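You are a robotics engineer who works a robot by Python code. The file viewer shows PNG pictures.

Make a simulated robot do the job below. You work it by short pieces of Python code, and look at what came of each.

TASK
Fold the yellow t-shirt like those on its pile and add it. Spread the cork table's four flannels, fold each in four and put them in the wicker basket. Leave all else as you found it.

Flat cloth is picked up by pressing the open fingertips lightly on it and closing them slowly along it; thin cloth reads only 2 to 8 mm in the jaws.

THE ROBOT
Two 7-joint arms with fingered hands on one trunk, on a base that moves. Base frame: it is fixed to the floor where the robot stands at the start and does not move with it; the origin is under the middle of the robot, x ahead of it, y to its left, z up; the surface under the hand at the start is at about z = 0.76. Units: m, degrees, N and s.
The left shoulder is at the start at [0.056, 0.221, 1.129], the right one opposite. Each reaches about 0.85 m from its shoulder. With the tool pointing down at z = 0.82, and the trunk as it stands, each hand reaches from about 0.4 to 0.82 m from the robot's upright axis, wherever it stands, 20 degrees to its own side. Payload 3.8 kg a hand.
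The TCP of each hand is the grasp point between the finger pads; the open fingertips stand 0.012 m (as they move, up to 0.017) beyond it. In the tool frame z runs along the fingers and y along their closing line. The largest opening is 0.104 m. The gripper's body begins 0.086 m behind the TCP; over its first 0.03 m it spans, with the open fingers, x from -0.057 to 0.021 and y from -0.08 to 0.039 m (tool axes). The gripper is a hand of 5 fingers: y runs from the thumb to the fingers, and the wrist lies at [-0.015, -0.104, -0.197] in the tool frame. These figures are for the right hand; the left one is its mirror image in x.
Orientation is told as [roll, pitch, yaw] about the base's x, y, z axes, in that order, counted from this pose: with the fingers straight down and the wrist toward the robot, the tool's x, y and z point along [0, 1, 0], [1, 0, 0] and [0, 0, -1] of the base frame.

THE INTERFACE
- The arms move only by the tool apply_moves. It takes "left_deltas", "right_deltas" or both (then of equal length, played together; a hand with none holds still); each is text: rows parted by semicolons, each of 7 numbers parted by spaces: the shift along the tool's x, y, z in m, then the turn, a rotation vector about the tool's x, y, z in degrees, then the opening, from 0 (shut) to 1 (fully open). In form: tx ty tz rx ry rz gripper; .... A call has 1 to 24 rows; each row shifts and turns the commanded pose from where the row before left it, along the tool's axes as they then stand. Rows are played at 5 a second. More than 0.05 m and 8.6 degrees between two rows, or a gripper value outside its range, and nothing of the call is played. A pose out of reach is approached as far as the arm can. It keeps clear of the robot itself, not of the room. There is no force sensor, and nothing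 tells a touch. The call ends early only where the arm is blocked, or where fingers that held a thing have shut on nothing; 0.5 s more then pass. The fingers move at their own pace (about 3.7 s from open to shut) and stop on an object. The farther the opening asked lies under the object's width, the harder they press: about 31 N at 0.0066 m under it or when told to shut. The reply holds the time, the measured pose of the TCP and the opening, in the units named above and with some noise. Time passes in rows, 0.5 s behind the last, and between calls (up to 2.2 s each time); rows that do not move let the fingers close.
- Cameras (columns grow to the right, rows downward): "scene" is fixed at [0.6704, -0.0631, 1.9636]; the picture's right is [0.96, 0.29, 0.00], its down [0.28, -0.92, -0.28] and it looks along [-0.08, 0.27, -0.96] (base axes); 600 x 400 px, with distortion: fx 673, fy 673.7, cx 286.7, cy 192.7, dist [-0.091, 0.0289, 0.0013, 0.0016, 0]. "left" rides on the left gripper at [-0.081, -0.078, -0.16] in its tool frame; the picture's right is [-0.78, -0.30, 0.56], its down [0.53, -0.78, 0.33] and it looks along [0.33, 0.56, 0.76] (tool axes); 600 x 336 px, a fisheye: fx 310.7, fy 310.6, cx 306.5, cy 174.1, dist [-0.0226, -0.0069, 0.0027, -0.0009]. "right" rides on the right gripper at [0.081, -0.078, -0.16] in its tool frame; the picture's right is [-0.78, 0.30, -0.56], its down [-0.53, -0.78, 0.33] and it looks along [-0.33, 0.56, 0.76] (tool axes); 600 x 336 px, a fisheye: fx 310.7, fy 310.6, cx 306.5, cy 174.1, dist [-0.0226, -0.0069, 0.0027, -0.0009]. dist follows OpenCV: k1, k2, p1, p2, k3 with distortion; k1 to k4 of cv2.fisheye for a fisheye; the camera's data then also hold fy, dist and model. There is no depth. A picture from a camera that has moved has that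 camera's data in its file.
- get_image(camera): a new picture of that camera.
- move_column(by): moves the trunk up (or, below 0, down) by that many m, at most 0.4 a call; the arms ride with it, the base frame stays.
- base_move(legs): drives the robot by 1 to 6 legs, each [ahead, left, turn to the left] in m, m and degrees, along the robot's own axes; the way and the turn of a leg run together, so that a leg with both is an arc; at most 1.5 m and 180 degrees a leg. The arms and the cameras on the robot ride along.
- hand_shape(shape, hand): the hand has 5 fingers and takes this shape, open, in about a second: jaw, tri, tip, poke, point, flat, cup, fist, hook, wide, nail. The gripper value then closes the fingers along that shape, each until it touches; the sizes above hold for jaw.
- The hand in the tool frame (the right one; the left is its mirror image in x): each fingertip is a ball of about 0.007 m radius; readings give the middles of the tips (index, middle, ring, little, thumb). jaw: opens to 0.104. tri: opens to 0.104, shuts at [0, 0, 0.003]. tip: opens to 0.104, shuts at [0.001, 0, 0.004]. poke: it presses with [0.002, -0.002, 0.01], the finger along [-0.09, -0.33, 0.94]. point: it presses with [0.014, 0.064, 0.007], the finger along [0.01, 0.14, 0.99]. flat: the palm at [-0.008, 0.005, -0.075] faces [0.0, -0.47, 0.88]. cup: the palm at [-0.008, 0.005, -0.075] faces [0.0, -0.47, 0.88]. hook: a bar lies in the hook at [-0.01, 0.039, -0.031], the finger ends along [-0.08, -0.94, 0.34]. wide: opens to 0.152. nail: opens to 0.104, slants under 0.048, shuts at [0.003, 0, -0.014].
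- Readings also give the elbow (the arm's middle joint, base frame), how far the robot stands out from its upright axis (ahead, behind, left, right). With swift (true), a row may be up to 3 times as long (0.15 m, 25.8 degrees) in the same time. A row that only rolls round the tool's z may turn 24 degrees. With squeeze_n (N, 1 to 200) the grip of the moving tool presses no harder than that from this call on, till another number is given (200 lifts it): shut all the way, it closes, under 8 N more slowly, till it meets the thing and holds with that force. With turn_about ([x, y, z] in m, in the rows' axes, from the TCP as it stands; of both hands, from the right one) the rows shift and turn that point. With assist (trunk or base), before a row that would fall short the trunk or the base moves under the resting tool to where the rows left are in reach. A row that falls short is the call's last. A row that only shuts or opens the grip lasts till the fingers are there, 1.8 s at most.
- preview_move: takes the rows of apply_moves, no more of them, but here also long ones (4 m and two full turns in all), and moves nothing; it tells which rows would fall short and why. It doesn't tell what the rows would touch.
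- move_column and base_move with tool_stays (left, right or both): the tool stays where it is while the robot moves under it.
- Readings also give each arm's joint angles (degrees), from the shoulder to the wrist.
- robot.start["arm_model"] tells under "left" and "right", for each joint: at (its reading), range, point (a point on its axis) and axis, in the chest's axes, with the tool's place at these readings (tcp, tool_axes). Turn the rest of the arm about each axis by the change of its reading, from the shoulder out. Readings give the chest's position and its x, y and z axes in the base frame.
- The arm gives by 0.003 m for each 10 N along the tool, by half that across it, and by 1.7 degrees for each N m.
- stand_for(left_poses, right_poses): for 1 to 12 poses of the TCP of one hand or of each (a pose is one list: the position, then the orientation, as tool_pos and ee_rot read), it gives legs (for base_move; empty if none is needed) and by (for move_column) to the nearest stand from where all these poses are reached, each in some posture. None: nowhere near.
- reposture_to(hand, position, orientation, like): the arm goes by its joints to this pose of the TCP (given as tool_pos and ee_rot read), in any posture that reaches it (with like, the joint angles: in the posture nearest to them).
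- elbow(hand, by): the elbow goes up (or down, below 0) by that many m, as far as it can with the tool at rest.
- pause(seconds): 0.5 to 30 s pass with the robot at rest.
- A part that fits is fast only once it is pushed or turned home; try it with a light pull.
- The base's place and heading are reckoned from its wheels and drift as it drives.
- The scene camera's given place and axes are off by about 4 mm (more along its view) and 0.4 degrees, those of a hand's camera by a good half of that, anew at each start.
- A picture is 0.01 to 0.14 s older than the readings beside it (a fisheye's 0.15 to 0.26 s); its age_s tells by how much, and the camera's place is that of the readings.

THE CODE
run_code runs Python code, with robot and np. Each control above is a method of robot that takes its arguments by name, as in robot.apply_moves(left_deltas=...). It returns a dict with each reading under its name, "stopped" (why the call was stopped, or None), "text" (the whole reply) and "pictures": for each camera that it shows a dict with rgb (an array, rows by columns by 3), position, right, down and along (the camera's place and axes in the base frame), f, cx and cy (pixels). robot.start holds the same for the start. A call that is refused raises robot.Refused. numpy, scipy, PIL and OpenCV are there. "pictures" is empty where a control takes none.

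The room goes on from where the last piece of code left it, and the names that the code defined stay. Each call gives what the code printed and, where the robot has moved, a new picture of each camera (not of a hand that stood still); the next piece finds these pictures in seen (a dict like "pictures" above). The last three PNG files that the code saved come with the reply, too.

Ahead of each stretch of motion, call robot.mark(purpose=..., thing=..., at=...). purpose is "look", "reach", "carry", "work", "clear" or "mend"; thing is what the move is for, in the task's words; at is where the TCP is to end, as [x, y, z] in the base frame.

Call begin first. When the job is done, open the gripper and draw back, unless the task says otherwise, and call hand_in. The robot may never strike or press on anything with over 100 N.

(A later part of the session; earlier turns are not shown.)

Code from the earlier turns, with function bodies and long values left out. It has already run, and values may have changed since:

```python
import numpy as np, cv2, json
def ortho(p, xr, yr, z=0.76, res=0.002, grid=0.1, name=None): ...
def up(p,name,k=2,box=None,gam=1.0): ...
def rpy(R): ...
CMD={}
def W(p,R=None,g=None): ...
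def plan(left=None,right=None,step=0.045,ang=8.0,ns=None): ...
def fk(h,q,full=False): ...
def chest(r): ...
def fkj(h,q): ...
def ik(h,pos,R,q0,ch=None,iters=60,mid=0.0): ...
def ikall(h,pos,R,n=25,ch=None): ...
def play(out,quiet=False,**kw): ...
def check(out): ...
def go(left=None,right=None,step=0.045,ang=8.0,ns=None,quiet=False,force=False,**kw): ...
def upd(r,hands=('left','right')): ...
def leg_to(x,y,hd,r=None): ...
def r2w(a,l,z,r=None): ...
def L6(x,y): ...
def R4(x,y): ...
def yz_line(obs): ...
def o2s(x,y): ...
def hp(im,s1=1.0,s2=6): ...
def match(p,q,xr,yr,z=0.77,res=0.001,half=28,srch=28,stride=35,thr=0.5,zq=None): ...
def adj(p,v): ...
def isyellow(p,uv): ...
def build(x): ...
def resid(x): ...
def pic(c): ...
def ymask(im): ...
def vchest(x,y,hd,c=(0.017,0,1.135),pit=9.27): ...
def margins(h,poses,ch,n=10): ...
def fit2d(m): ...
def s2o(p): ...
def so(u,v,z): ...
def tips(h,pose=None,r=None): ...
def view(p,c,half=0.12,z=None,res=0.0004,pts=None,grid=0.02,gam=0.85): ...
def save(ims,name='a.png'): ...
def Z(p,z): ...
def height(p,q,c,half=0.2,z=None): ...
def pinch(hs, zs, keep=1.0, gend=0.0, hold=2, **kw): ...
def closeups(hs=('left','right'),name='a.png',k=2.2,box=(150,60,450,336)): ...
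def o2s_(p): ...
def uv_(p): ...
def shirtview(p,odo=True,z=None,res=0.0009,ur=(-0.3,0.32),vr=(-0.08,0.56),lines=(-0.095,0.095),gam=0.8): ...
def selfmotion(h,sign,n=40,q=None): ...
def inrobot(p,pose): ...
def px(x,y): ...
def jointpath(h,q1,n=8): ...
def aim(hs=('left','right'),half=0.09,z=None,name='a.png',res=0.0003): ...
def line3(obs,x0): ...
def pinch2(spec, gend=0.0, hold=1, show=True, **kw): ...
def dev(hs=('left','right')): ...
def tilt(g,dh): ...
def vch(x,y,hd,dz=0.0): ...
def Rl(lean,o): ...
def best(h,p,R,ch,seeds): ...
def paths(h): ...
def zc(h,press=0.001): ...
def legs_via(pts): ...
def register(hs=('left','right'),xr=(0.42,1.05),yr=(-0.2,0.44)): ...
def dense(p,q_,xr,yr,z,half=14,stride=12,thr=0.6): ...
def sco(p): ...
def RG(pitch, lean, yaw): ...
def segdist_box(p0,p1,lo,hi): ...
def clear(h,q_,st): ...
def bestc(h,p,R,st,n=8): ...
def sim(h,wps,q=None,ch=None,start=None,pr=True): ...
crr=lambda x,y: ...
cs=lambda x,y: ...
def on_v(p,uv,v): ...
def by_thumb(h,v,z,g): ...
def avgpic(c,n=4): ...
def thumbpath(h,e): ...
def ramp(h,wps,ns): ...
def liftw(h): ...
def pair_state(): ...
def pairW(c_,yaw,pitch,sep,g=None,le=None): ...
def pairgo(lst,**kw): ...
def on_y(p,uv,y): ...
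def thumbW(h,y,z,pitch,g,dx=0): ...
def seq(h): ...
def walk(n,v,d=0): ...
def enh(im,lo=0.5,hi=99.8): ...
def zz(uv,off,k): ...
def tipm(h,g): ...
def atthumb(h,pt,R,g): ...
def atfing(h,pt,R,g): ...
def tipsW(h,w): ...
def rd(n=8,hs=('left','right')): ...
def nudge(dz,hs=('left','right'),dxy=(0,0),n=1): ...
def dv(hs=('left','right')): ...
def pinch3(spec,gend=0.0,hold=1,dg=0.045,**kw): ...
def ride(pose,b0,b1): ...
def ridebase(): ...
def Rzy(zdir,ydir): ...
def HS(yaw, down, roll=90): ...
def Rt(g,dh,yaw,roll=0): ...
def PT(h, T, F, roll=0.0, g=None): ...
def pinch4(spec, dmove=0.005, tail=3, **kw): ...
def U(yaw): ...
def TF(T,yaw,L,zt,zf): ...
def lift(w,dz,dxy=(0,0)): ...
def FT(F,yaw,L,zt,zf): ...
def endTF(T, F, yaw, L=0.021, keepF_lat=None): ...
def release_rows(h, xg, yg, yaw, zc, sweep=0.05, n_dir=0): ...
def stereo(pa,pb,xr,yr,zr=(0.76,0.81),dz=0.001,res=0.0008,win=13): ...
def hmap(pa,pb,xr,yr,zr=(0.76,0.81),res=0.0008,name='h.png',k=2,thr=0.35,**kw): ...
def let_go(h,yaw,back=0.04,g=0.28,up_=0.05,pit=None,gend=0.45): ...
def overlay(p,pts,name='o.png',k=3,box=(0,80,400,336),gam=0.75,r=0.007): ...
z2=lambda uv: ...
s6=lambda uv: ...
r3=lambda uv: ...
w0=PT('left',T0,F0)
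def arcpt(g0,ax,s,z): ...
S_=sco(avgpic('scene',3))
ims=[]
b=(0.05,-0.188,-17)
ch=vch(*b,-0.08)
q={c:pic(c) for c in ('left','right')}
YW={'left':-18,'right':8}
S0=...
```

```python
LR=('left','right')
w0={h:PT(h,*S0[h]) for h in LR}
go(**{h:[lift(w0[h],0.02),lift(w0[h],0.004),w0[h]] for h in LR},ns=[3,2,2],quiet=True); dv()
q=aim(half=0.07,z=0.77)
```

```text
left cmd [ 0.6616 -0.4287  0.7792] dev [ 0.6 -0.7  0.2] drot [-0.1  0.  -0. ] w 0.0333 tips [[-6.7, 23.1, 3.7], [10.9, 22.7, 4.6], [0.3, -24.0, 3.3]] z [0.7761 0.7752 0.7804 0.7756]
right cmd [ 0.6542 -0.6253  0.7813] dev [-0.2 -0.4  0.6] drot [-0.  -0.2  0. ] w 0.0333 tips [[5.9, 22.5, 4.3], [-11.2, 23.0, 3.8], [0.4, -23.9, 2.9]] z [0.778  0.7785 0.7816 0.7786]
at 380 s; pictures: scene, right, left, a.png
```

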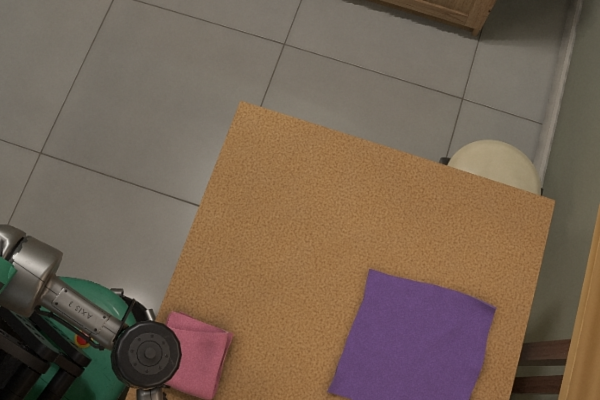

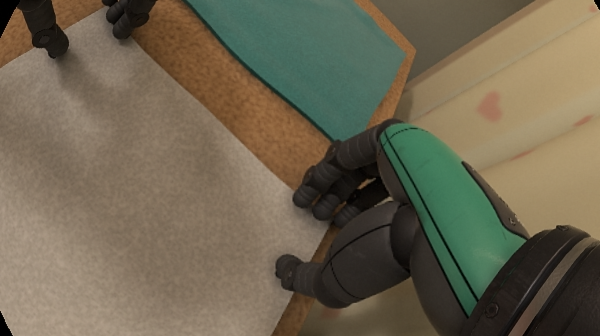

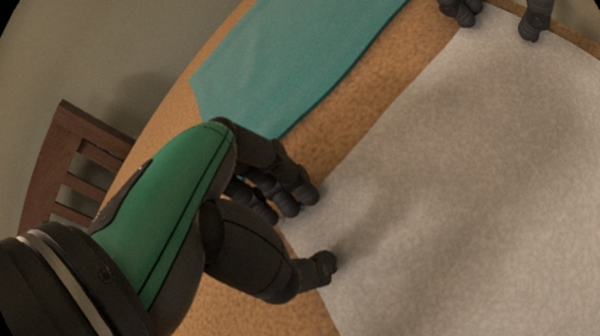

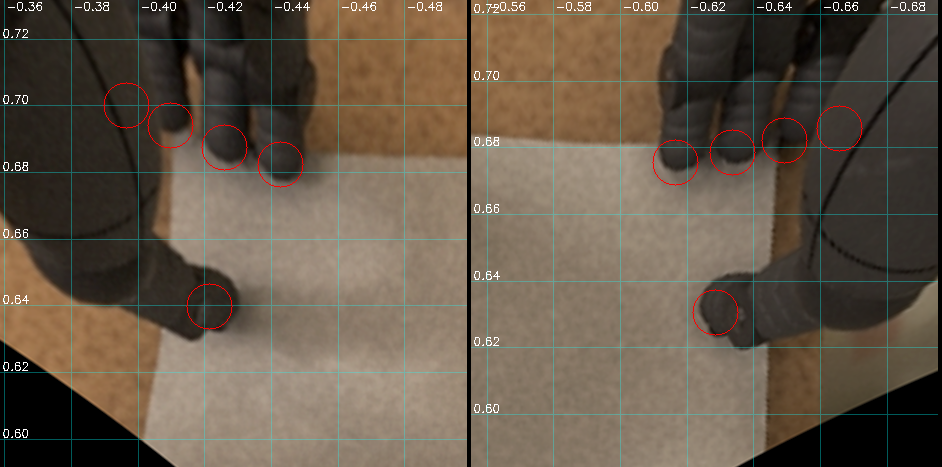

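```python
nudge({'left':-0.0012,'right':-0.0012});
```

```text
left cmd [ 0.6616 -0.4287  0.778 ] dev [ 0.4 -0.9  0.8] drot [-0.1 -0.1  0. ] w 0.0333 tips [[-6.7, 23.1, 3.7], [10.9, 22.7, 4.6], [0.3, -24.0, 3.3]] z [0.7756 0.7746 0.7797 0.775 ]
right cmd [ 0.6542 -0.6253  0.7801] dev [-0.2  0.3  1.5] drot [-0.  -0.2 -0.1] w 0.0299 tips [[5.9, 22.5, 4.3], [-11.2, 23.0, 3.8], [0.2, -23.7, 4.6]] z [0.7777 0.7782 0.7813 0.7766]
at 381 s; pictures: scene, right
```

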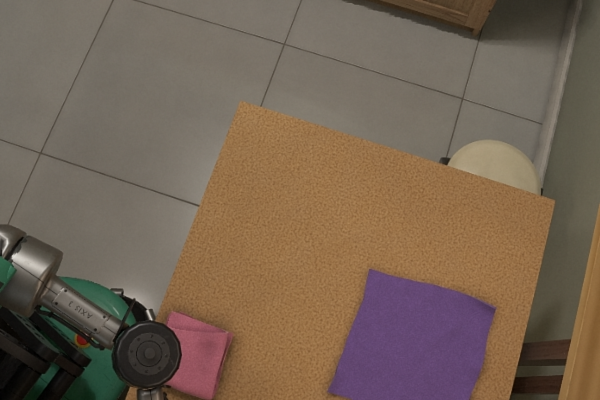

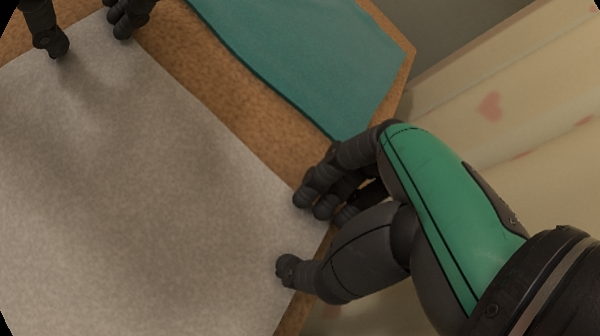

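```python
spec={}
for h,dz in(('left',-0.0014),('right',-0.0009)):
    T,F=[v+[0,0,dz] for v in S0[h]]; spec[h]=(T,F)+endTF(T,F,YW[h],0.021,-3)
robot.mark(purpose='work',thing='white flannel',at=[0.49,-0.42,0.79])
pinch4(spec,tail=4,squeeze_n=10)
G0={h:CMD[h][0].copy() for h in LR}
NAR={'left':np.array([0,-0.0015,0]),'right':np.array([0,0.0015,0])}
ax=U(177)
def A(h,s,z,k=1): 
    p=G0[h]+ax*s+NAR[h]*k; p[2]=z; return W(p)
go(**{h:[A(h,0.003,0.795),A(h,0.012,0.815)] for h in LR},ns=[2,2],quiet=True); dv()
q=closeups(box=(0,0,600,336),k=1.5)
```

```text
left cmd [ 0.6489 -0.4314  0.7776] dev [-0.3 -0.5  1.1] drot [ 0.3 -0.1 -0. ] w 0.0102 tips [[-6.6, 9.6, 2.7], [11.4, 12.7, 1.9], [-0.6, -5.2, 1.2]] z [0.7762 0.777  0.7796 0.7774]
right cmd [ 0.6415 -0.6221  0.7802] dev [-0.1  0.1  1.3] drot [-0.2 -0.1 -0.1] w 0.0122 tips [[5.7, 11.2, 3.6], [-10.4, 12.3, 2.9], [2.9, -3.9, 0.0]] z [0.7782 0.779  0.781  0.7814]
left cmd [ 0.6369 -0.4323  0.815 ] dev [-0.2 -0.7  0.7] drot [ 0.3 -0.1 -0. ] w 0.0068 tips [[-5.9, 9.1, 4.3], [11.9, 11.7, 4.3], [-0.3, -5.9, 1.2]] z [0.8116 0.8116 0.8164 0.8144]
right cmd [ 0.6295 -0.62    0.815 ] dev [-0.4  0.7  0.4] drot [-0.1 -0.1 -0.1] w 0.0119 tips [[5.7, 11.2, 3.6], [-11.3, 11.0, 2.5], [0.9, -3.1, -0.3]] z [0.8121 0.8132 0.8142 0.8156]
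at 385 s; pictures: scene, right, left, a.png
```

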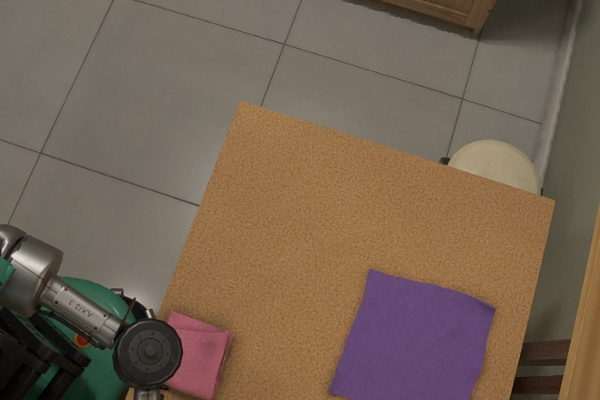

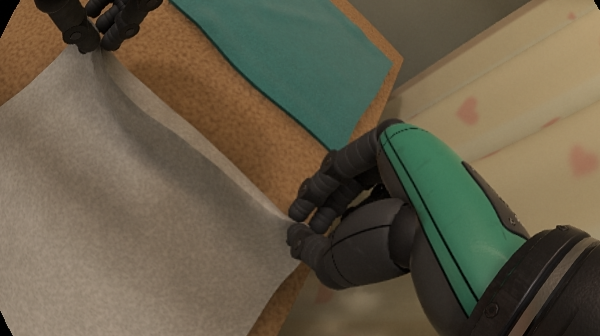

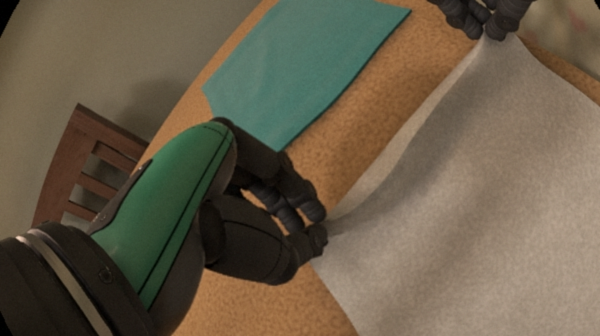

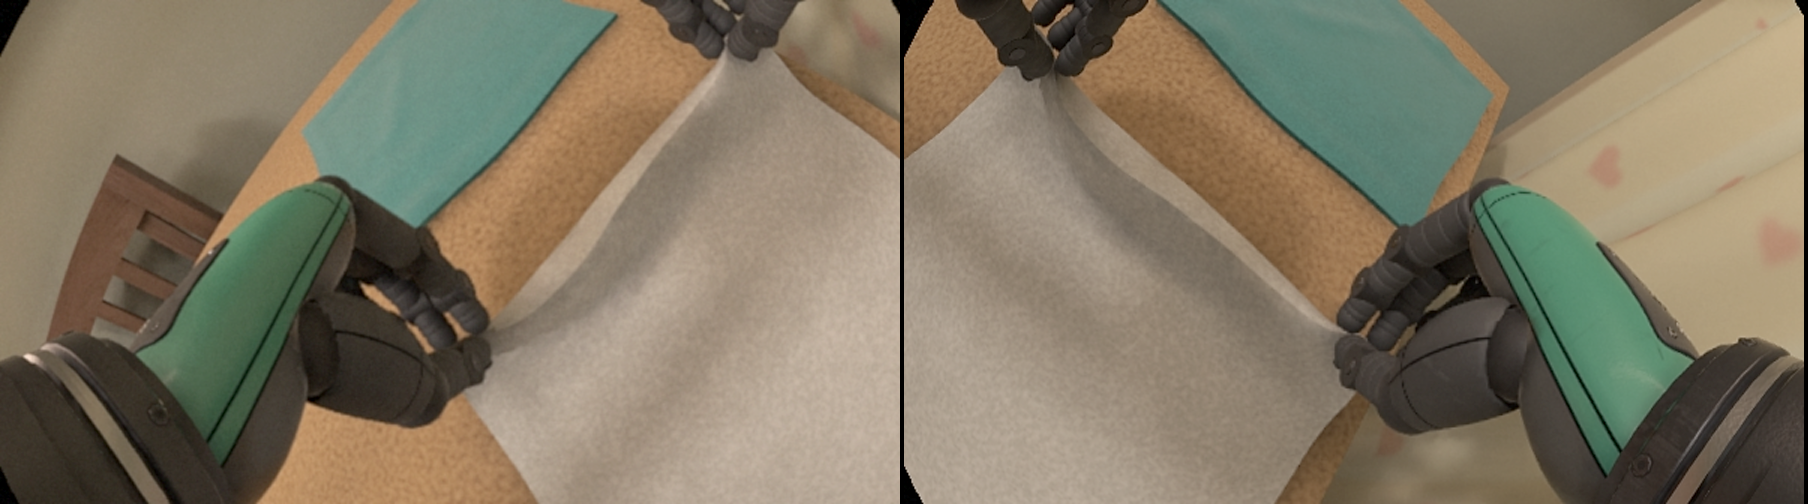

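```python
go(**{h:[A(h,0.035,0.835),A(h,0.076,0.846),A(h,0.116,0.835),A(h,0.141,0.816),A(h,0.152,0.797)] for h in LR},ns=[2,2,2,2,2],quiet=True); dv()
q={c:pic(c) for c in LR}
save([view(q[c],(0.52,-0.52),half=0.16,z=0.771,res=0.0005) for c in q],'a.png')
```

```text
left cmd [ 0.4971 -0.425   0.797 ] dev [ 0.1 -0.5  0.5] drot [ 0.2 -0.2 -0.1] w 0.0048 tips [[-4.5, 9.0, 3.5], [10.6, 9.6, 4.0], [-0.3, -5.9, 1.2]] z [0.7942 0.7937 0.7975 0.7962]
right cmd [ 0.4897 -0.6127  0.797 ] dev [-0.7  0.5  1.4] drot [-0.1 -0.2 -0.1] w 0.0119 tips [[5.7, 11.2, 3.6], [-11.3, 11.0, 2.5], [0.9, -3.1, -0.3]] z [0.7951 0.7962 0.7972 0.7986]
at 388 s; pictures: scene, right, left, a.png
```

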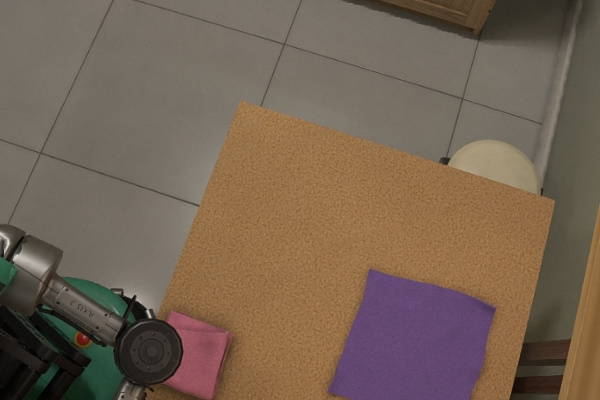

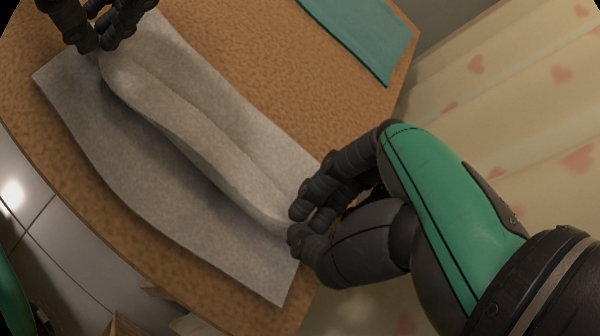

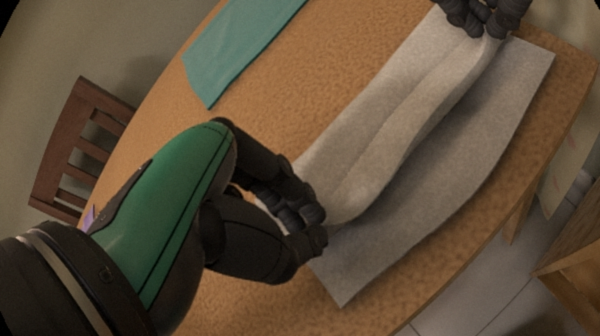

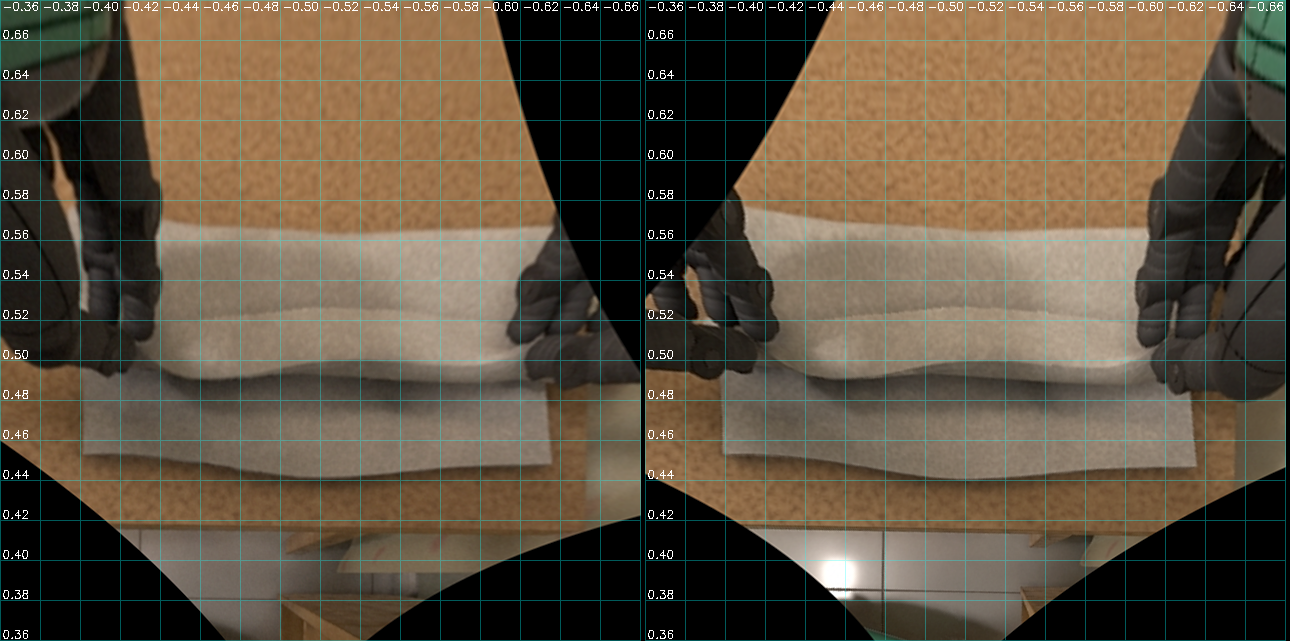

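```python
C0={h:CMD[h][0].copy() for h in LR}
go(**{h:[W(C0[h]+[0,0,-0.005],None,0.25),W(C0[h]+[0.0,0,-0.001],None,0.75)] for h in LR},ns=[3,6],quiet=True); dv()
q={c:pic(c) for c in LR}
save([view(q[c],(0.52,-0.52),half=0.16,z=0.773,res=0.0005,pts=np.vstack([tips('left'),tips('right')])) for c in q],'a.png')
```

```text
left cmd [ 0.4971 -0.425   0.796 ] dev [ 0.  -0.3  0.8] drot [ 0.2 -0.1 -0. ] w 0.0772 tips [[-5.5, 46.0, 4.2], [10.8, 46.2, 4.2], [0.3, -47.0, 2.4]] z [0.7936 0.7935 0.7982 0.7934]
right cmd [ 0.4897 -0.6127  0.796 ] dev [-0.6  0.3  0.6] drot [-0.1 -0.2 -0.1] w 0.0806 tips [[6.1, 45.0, 4.6], [-10.3, 46.0, 3.8], [0.3, -47.2, 2.6]] z [0.7932 0.794  0.7969 0.7928]
at 391 s; pictures: scene, right, left, a.png
```

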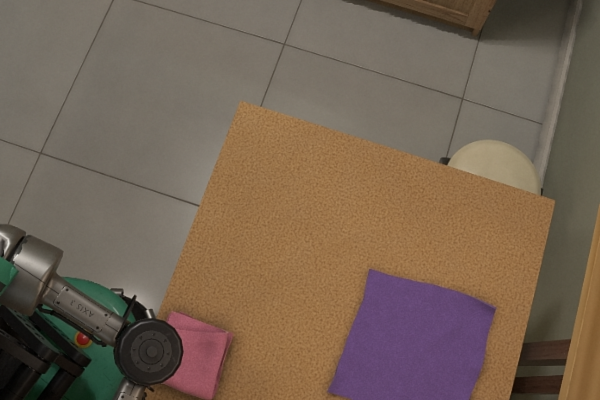

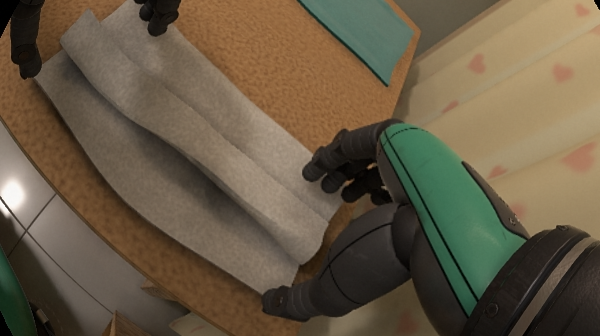

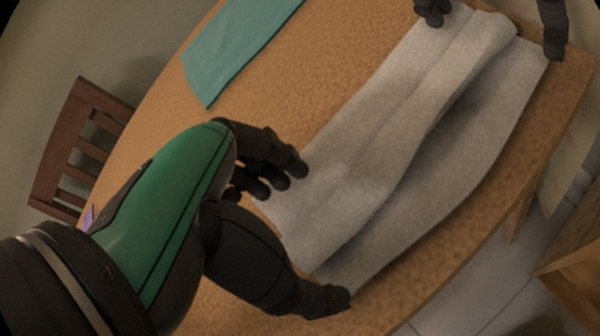

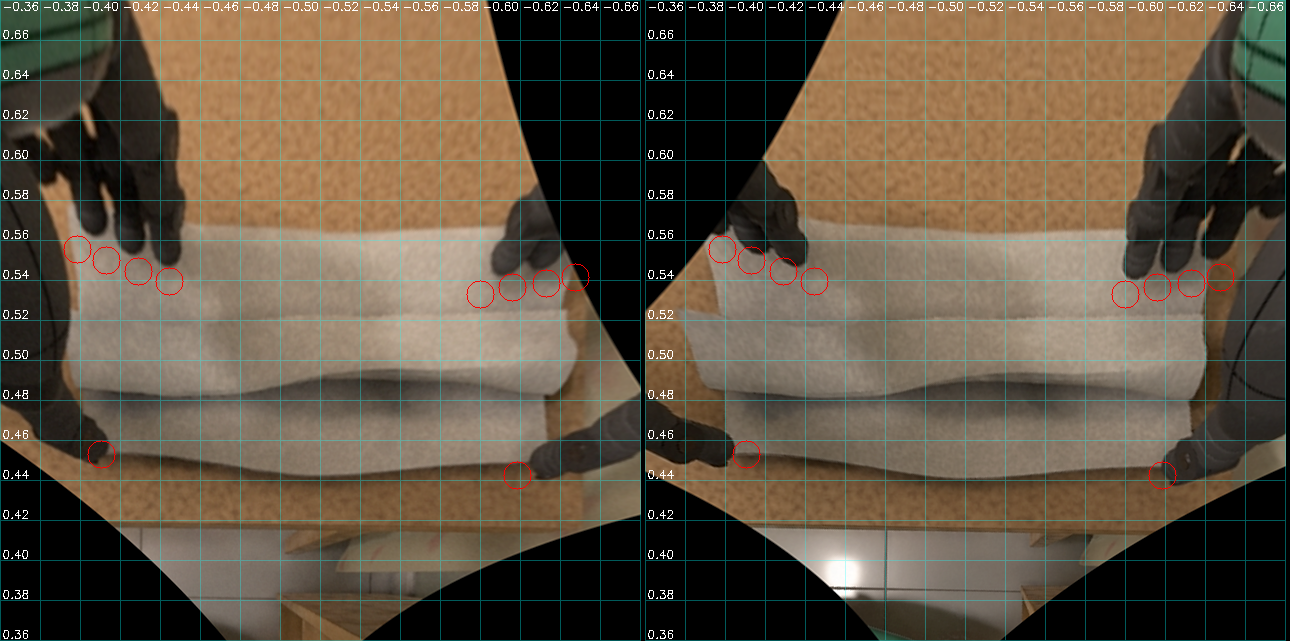

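```python
wl=[atfing('left',(0.538,-0.436,0.7825),RG(2,0,-18),0.75),atfing('left',(0.505,-0.433,0.783),RG(2,0,-23),0.75),atfing('left',(0.468,-0.430,0.783),RG(2,0,-30),0.75),atfing('left',(0.466,-0.43,0.83),RG(0,0,-36),0.6)]
wr=[atfing('right',(0.535,-0.607,0.7855),RG(2,0,8),0.75),atfing('right',(0.502,-0.606,0.786),RG(2,0,8),0.75),atfing('right',(0.465,-0.605,0.786),RG(2,0,8),0.75),atfing('right',(0.465,-0.605,0.835),RG(0,0,8),0.6)]
sim('left',wl); sim('right',wr)
go(left=wl,right=wr,ns=[2,3,3,2],quiet=True); dv()
q={c:pic(c) for c in LR}
save([view(q[c],(0.52,-0.52),half=0.16,z=0.772,res=0.0005) for c in q],'a.png')
```

```text
left [ 0.493 -0.424  0.788] [ 87  11 -82 103  38 -96  84] err 0.000 marg 19 elbow [ 0.47 -0.06  0.95] ymax -0.06
   left [ 0.461 -0.417  0.789] [ 86  12 -83 109  38 -96  84] err 0.000 marg 18 elbow [ 0.47 -0.05  0.95] ymax -0.05
   left [ 0.427 -0.409  0.789] [ 86  14 -84 116  38 -96  82] err 0.000 marg 19 elbow [ 0.47 -0.04  0.95] ymax -0.04
   left [ 0.433 -0.409  0.834] [ 90  15 -80 118  42 -95  76] err 0.000 marg 19 elbow [ 0.48 -0.04  0.97] ymax -0.04
   right [ 0.489 -0.611  0.791] [ 116   76 -110  113   79  -46   16] err 0.000 marg 30 elbow [ 0.08 -0.72  1.05] ymax -0.72
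   right [ 0.456 -0.61   0.792] [ 117   83 -110  119   78  -47   16] err 0.000 marg 24 elbow [ 0.05 -0.72  1.04] ymax -0.72
   right [ 0.419 -0.609  0.792] [ 117   91 -110  126   77  -49   14] err 0.000 marg 17 elbow [ 0.01 -0.71  1.04] ymax -0.71
   right [ 0.426 -0.608  0.839] [ 121   92 -106  127   81  -53   13] err 0.000 marg 17 elbow [ 0.   -0.71  1.04] ymax -0.71
left cmd [ 0.4332 -0.4093  0.834 ] dev [-0.4 -0.   0.6] drot [-0.1 -0.2 -0.2] w 0.0605 tips [[-5.6, 37.4, 4.1], [11.1, 38.5, 3.8], [0.0, -36.6, 3.6]] z [0.8306 0.8308 0.8352 0.8309]
right cmd [ 0.4263 -0.6079  0.839 ] dev [-1.2  0.6  0.6] drot [ 0.1 -0.1 -0.1] w 0.067 tips [[6.3, 37.9, 3.7], [-10.9, 38.3, 4.1], [0.7, -40.8, 3.2]] z [0.8358 0.8355 0.8385 0.8365]
at 393 s; pictures: scene, right, left, a.png
```

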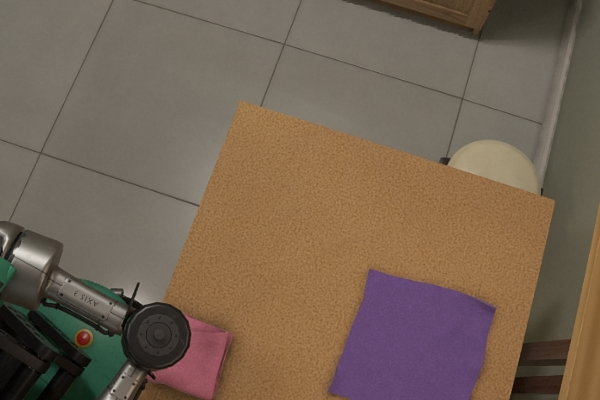

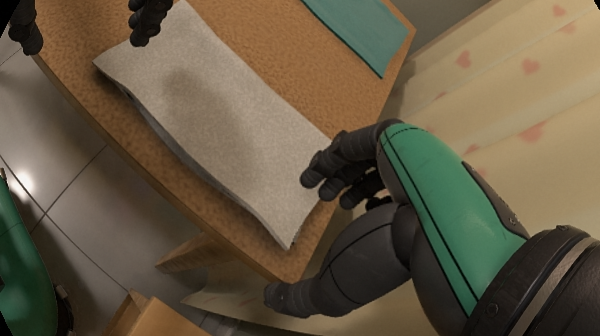

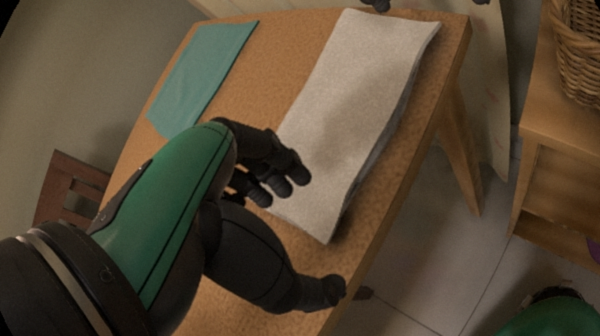

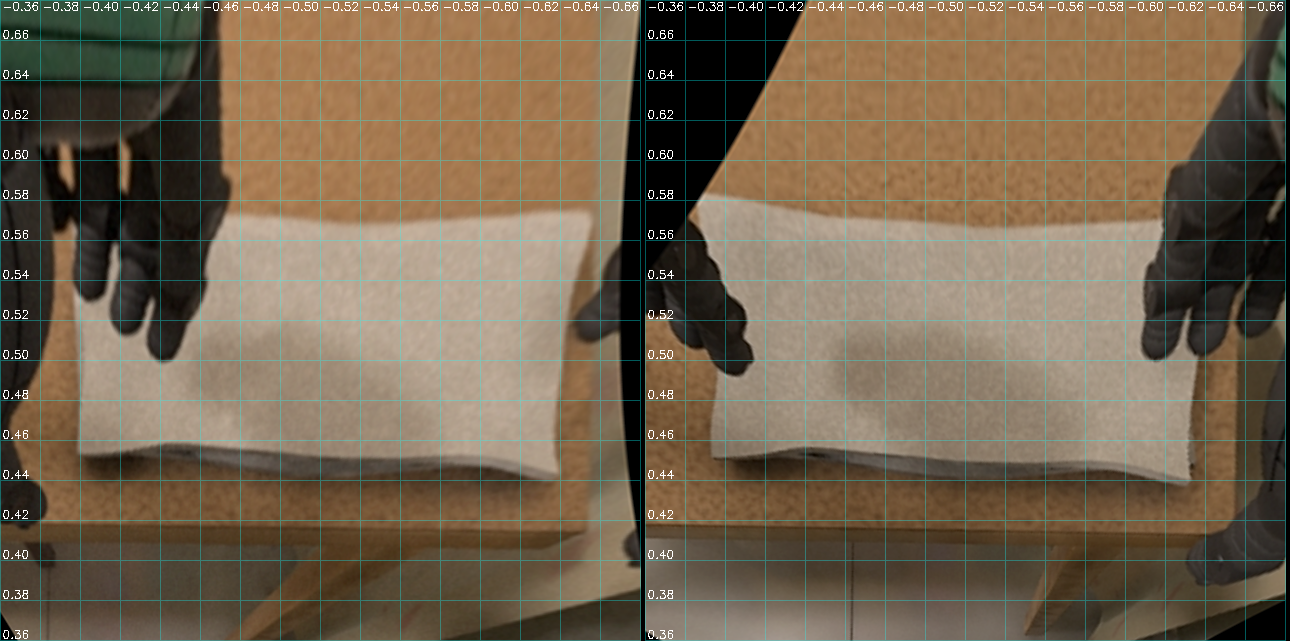

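```python
yw=-90
T0,F0=FT((0.497,-0.627),yw,0.047,0.7772,0.7770)
w0=PT('left',T0,F0)
wl=[W((0.47,-0.47,0.85),(0,0,-65),0.31),lift(w0,0.025)]
wr=[W((0.375,-0.645,0.91),(0,0,-6),0.4),W((0.36,-0.655,0.92),(0,0,-10),0.4)]
sim('left',wl); sim('right',wr)
robot.mark(purpose='reach',thing='white flannel',at=w0[0].tolist())
go(left=wl,right=wr,quiet=True); dv()
q={c:pic(c) for c in LR}
save([view(q[c],(0.51,-0.57),half=0.11,z=0.772,res=0.0004,pts=tips('left')) for c in q],'a.png')
```

```text
left [ 0.47 -0.47  0.85] [ 93  13 -77 101  57 -73  39] err 0.000 marg 26 elbow [ 0.48 -0.05  0.98] ymax -0.04
   left [ 0.497 -0.603  0.806] [ 92 -15 -75  50  76 -58 -13] err 0.000 marg 8 elbow [ 0.42 -0.18  0.98] ymax -0.07
   right [ 0.375 -0.645  0.91 ] [125 102 -95 132  84 -69  21] err 0.000 marg 11 elbow [-0.05 -0.7   1.03] ymax -0.70
   right [ 0.36  -0.655  0.92 ] [126 105 -93 133  84 -72  23] err 0.000 marg 10 elbow [-0.06 -0.69  1.02] ymax -0.69
left cmd [ 0.497  -0.6035  0.8056] dev [0.2 0.3 1.5] drot [0.  0.1 0. ] w 0.0326 tips [[-6.6, 23.2, 4.4], [10.3, 24.1, 4.6], [0.2, -24.1, 3.4]] z [0.803  0.8028 0.8068 0.8034]
right cmd [ 0.36  -0.655  0.92 ] dev [-0.1  1.   1.2] drot [-0.2  0.  -0.1] w 0.0415 tips [[5.8, 27.7, 4.2], [-11.2, 28.5, 2.9], [0.5, -29.3, 3.0]] z [0.9171 0.9184 0.9201 0.9181]
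at 395 s; pictures: scene, right, left, a.png
```

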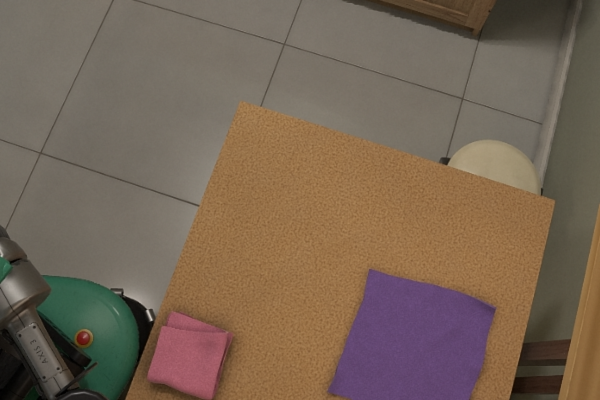

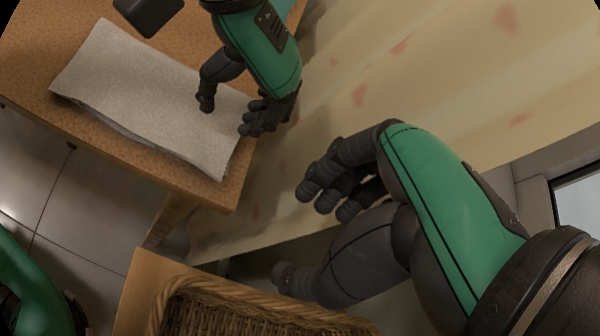

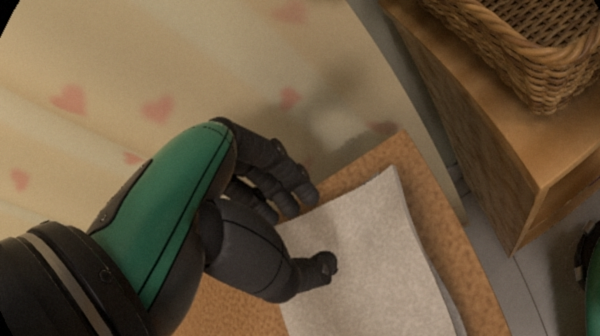

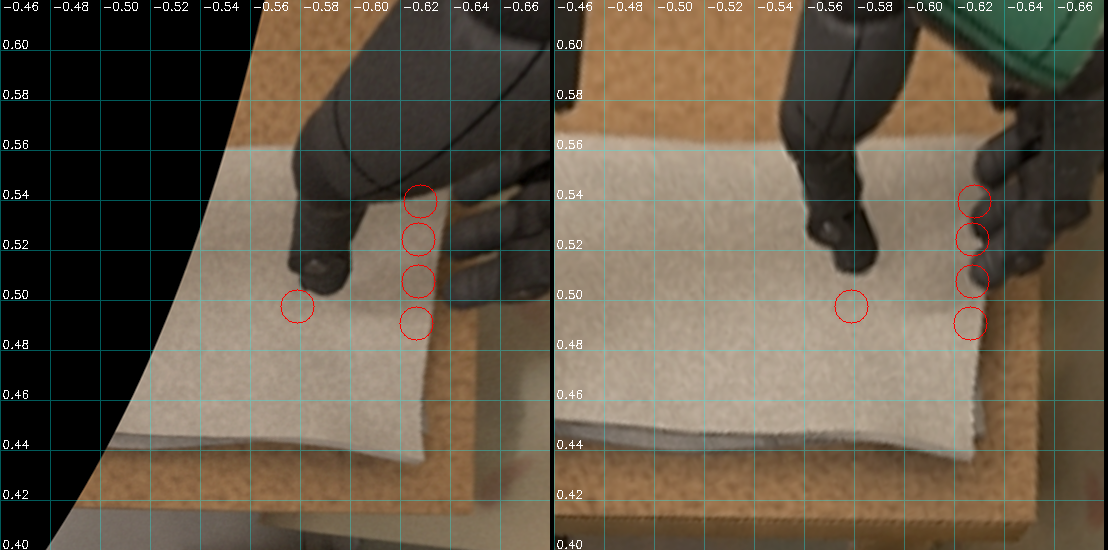

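```python
T0,F0=FT((0.495,-0.625),yw,0.047,0.7768,0.7765)
w0=PT('left',T0,F0)
go(left=[lift(w0,0.004),w0],ns=[2,2],quiet=True); dv(('left',))
```

```text
left cmd [ 0.495  -0.6015  0.7801] dev [ 0.5 -1.1  1.7] drot [-0.1  0.2 -0.1] w 0.0326 tips [[-6.6, 23.2, 4.4], [10.3, 24.1, 4.6], [0.2, -24.1, 3.4]] z [0.7777 0.7775 0.7816 0.7781]
at 397 s; pictures: scene, left
```

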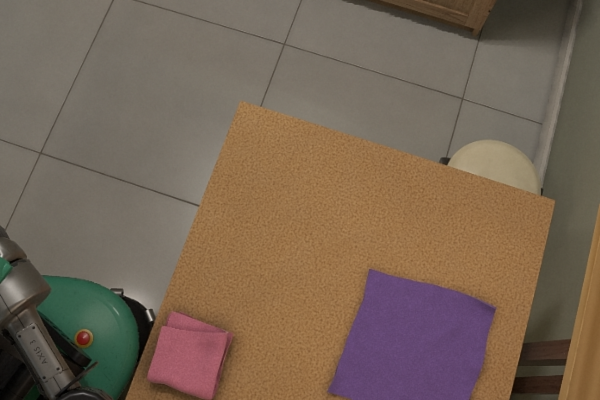

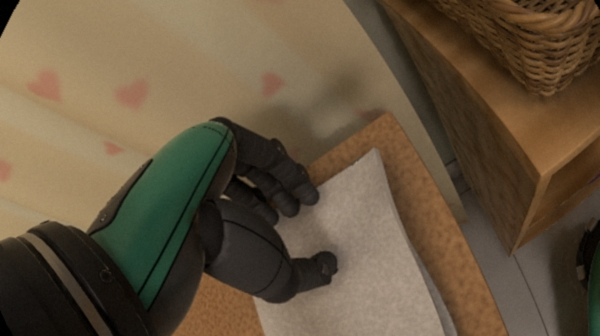

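```python
nudge({'left':-0.0015});
```

```text
left cmd [ 0.495  -0.6015  0.7786] dev [ 0.5 -1.2  2.4] drot [-0.1  0.1 -0.1] w 0.0326 tips [[-6.6, 23.2, 4.4], [11.4, 22.5, 3.8], [0.2, -24.1, 3.4]] z [0.7769 0.7775 0.7807 0.7773]
at 397 s; pictures: scene
```

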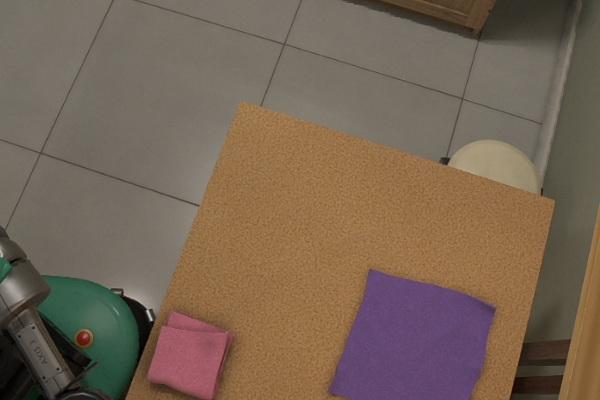

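```python
T0[2]-=0.0019;F0[2]-=0.0019
T1,F1=endTF(T0,F0,yw,0.023,yw)
robot.mark(purpose='work',thing='white flannel',at=[0.5,-0.44,0.80])
pinch4({'left':(T0,F0,T1,F1)},tail=4,squeeze_n=10)
g0=CMD['left'][0].copy(); ax=U(87.5)
go(left=[arcpt(g0,ax,0.003,0.795),arcpt(g0,ax,0.012,0.816)],ns=[2,2],quiet=True); dv(('left',))
q={c:pic(c) for c in LR}
up(q['right'],'r.png',k=4,box=(20,0,320,220),gam=0.8); up(q['left'],'l.png',k=3,box=(200,100,520,336),gam=0.8)
```

```text
left cmd [ 0.495  -0.5895  0.7781] dev [-0.3 -1.5  2. ] drot [-0.3  0.2 -0. ] w 0.0139 tips [[-6.6, 12.2, 3.4], [11.0, 13.1, 2.7], [-1.6, -5.5, 0.1]] z [0.7768 0.7776 0.7802 0.7799]
left cmd [ 0.4955 -0.5775  0.816 ] dev [ 1.2 -1.   1. ] drot [-0.2  0.2 -0.1] w 0.0129 tips [[-5.7, 10.9, 2.8], [10.7, 11.5, 3.2], [-1.6, -5.5, 0.1]] z [0.8143 0.814  0.817  0.8168]
at 401 s; pictures: scene, left, r.png, l.png
```

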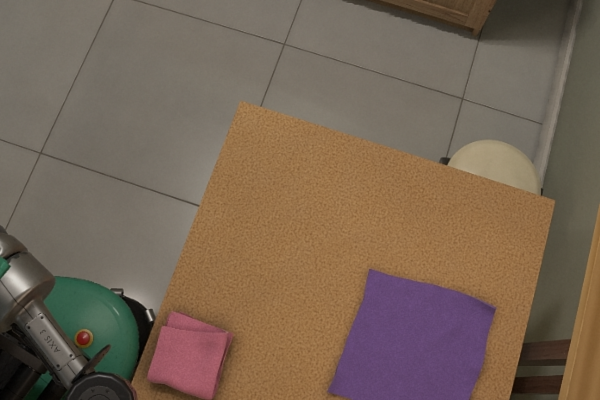

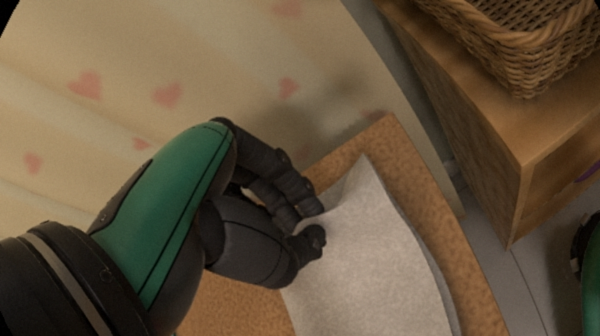

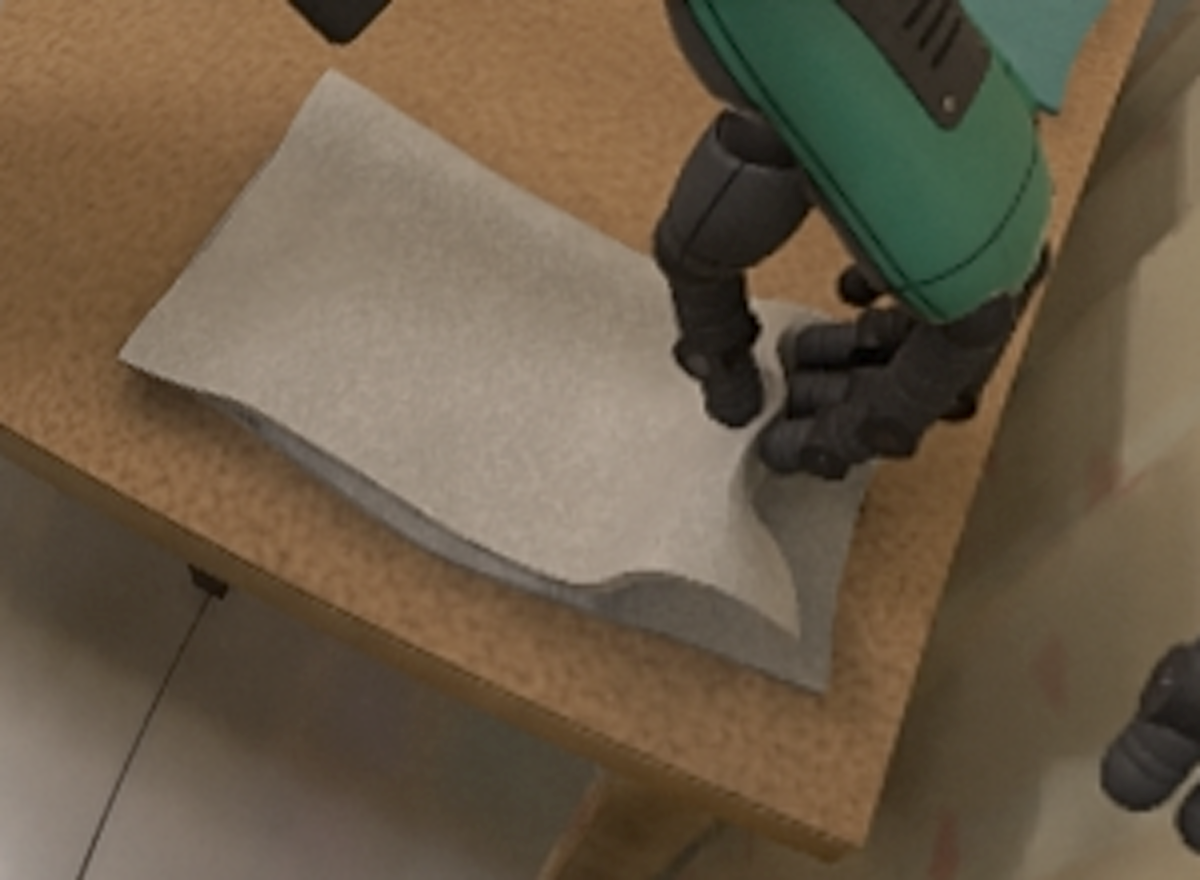

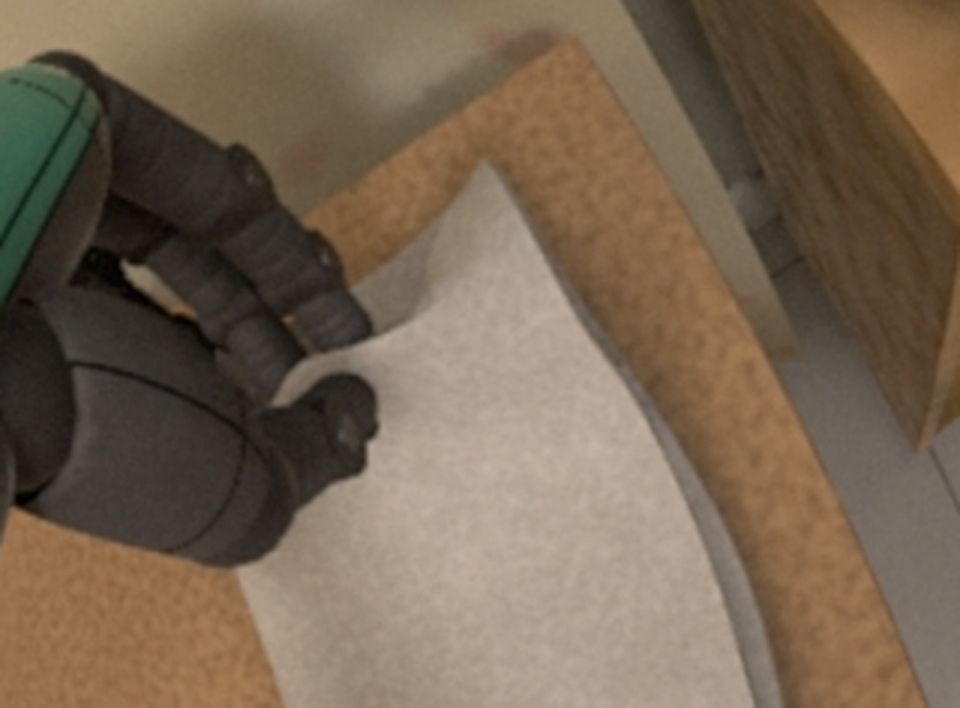

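```python
Tn=np.array([0.495,-0.580,0.7750]); Fn=np.array([0.495,-0.6435,0.7706])
wl=[arcpt(g0,ax,0.003,0.795),W(g0+[0,0,0.002]),PT('left',Tn+[0,0,0.0005],(0.495,-0.612,0.779)),PT('left',Tn+[0,0,0.0005],(0.495,-0.6435,0.779)),PT('left',Tn,Fn)]
T1,F1=endTF(Tn,Fn,yw,0.024,yw); F1[2]=Fn[2]+0.0005
sim('left',wl+[PT('left',T1,F1)])
print(check(plan(left=wl+[PT('left',T1,F1)])))
```

```text
left [ 0.495 -0.586  0.795] [ 97  -9 -86  57  85 -52  -8] err 0.000 marg 13 elbow [ 0.44 -0.16  1.  ] ymax -0.16
   left [ 0.495 -0.589  0.78 ] [ 95 -10 -87  55  85 -51 -10] err 0.000 marg 12 elbow [ 0.44 -0.16  0.99] ymax -0.16
   left [ 0.495 -0.596  0.781] [ 93  -6 -87  61  83 -44  -8] err 0.000 marg 16 elbow [ 0.45 -0.14  0.98] ymax -0.14
   left [ 0.495 -0.612  0.781] [ 94 -14 -86  50  85 -48 -12] err 0.000 marg 9 elbow [ 0.43 -0.18  0.99] ymax -0.18
   left [ 0.495 -0.612  0.776] [ 96 -22 -86  37  88 -55 -17] err 0.000 marg 1 elbow [ 0.4  -0.21  1.  ] ymax -0.21
   left [ 0.495 -0.592  0.777] [ 97 -20 -87  41  88 -59 -15] err 0.000 marg 3 elbow [ 0.41 -0.2   1.  ] ymax -0.20
True
at 401 s; pictures: scene
```

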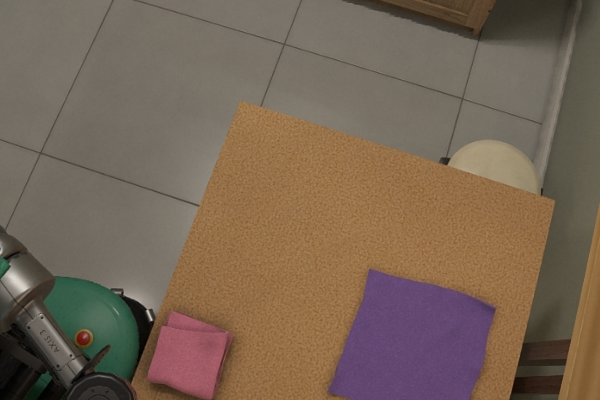

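```python
robot.mark(purpose='mend',thing='white flannel',at=wl[-1][0].tolist())
go(left=wl[:4],ns=[2,2,3,4],quiet=True); dv(('left',))
q={c:pic(c) for c in LR}
up(q['right'],'r.png',k=4,box=(20,0,320,220),gam=0.8)
save([view(q[c],(0.51,-0.59),half=0.09,z=0.771,res=0.0003,pts=tips('left')) for c in q],'a.png')
```

```text
left cmd [ 0.495  -0.6115  0.7807] dev [ 0.  -0.5  1.4] drot [ 0.1 -0.1  0.1] w 0.0554 tips [[-5.1, 30.7, 3.4], [11.1, 31.4, 4.6], [-0.4, -41.2, 3.2]] z [0.7808 0.7796 0.7842 0.7762]
at 404 s; pictures: scene, left, r.png, a.png
```

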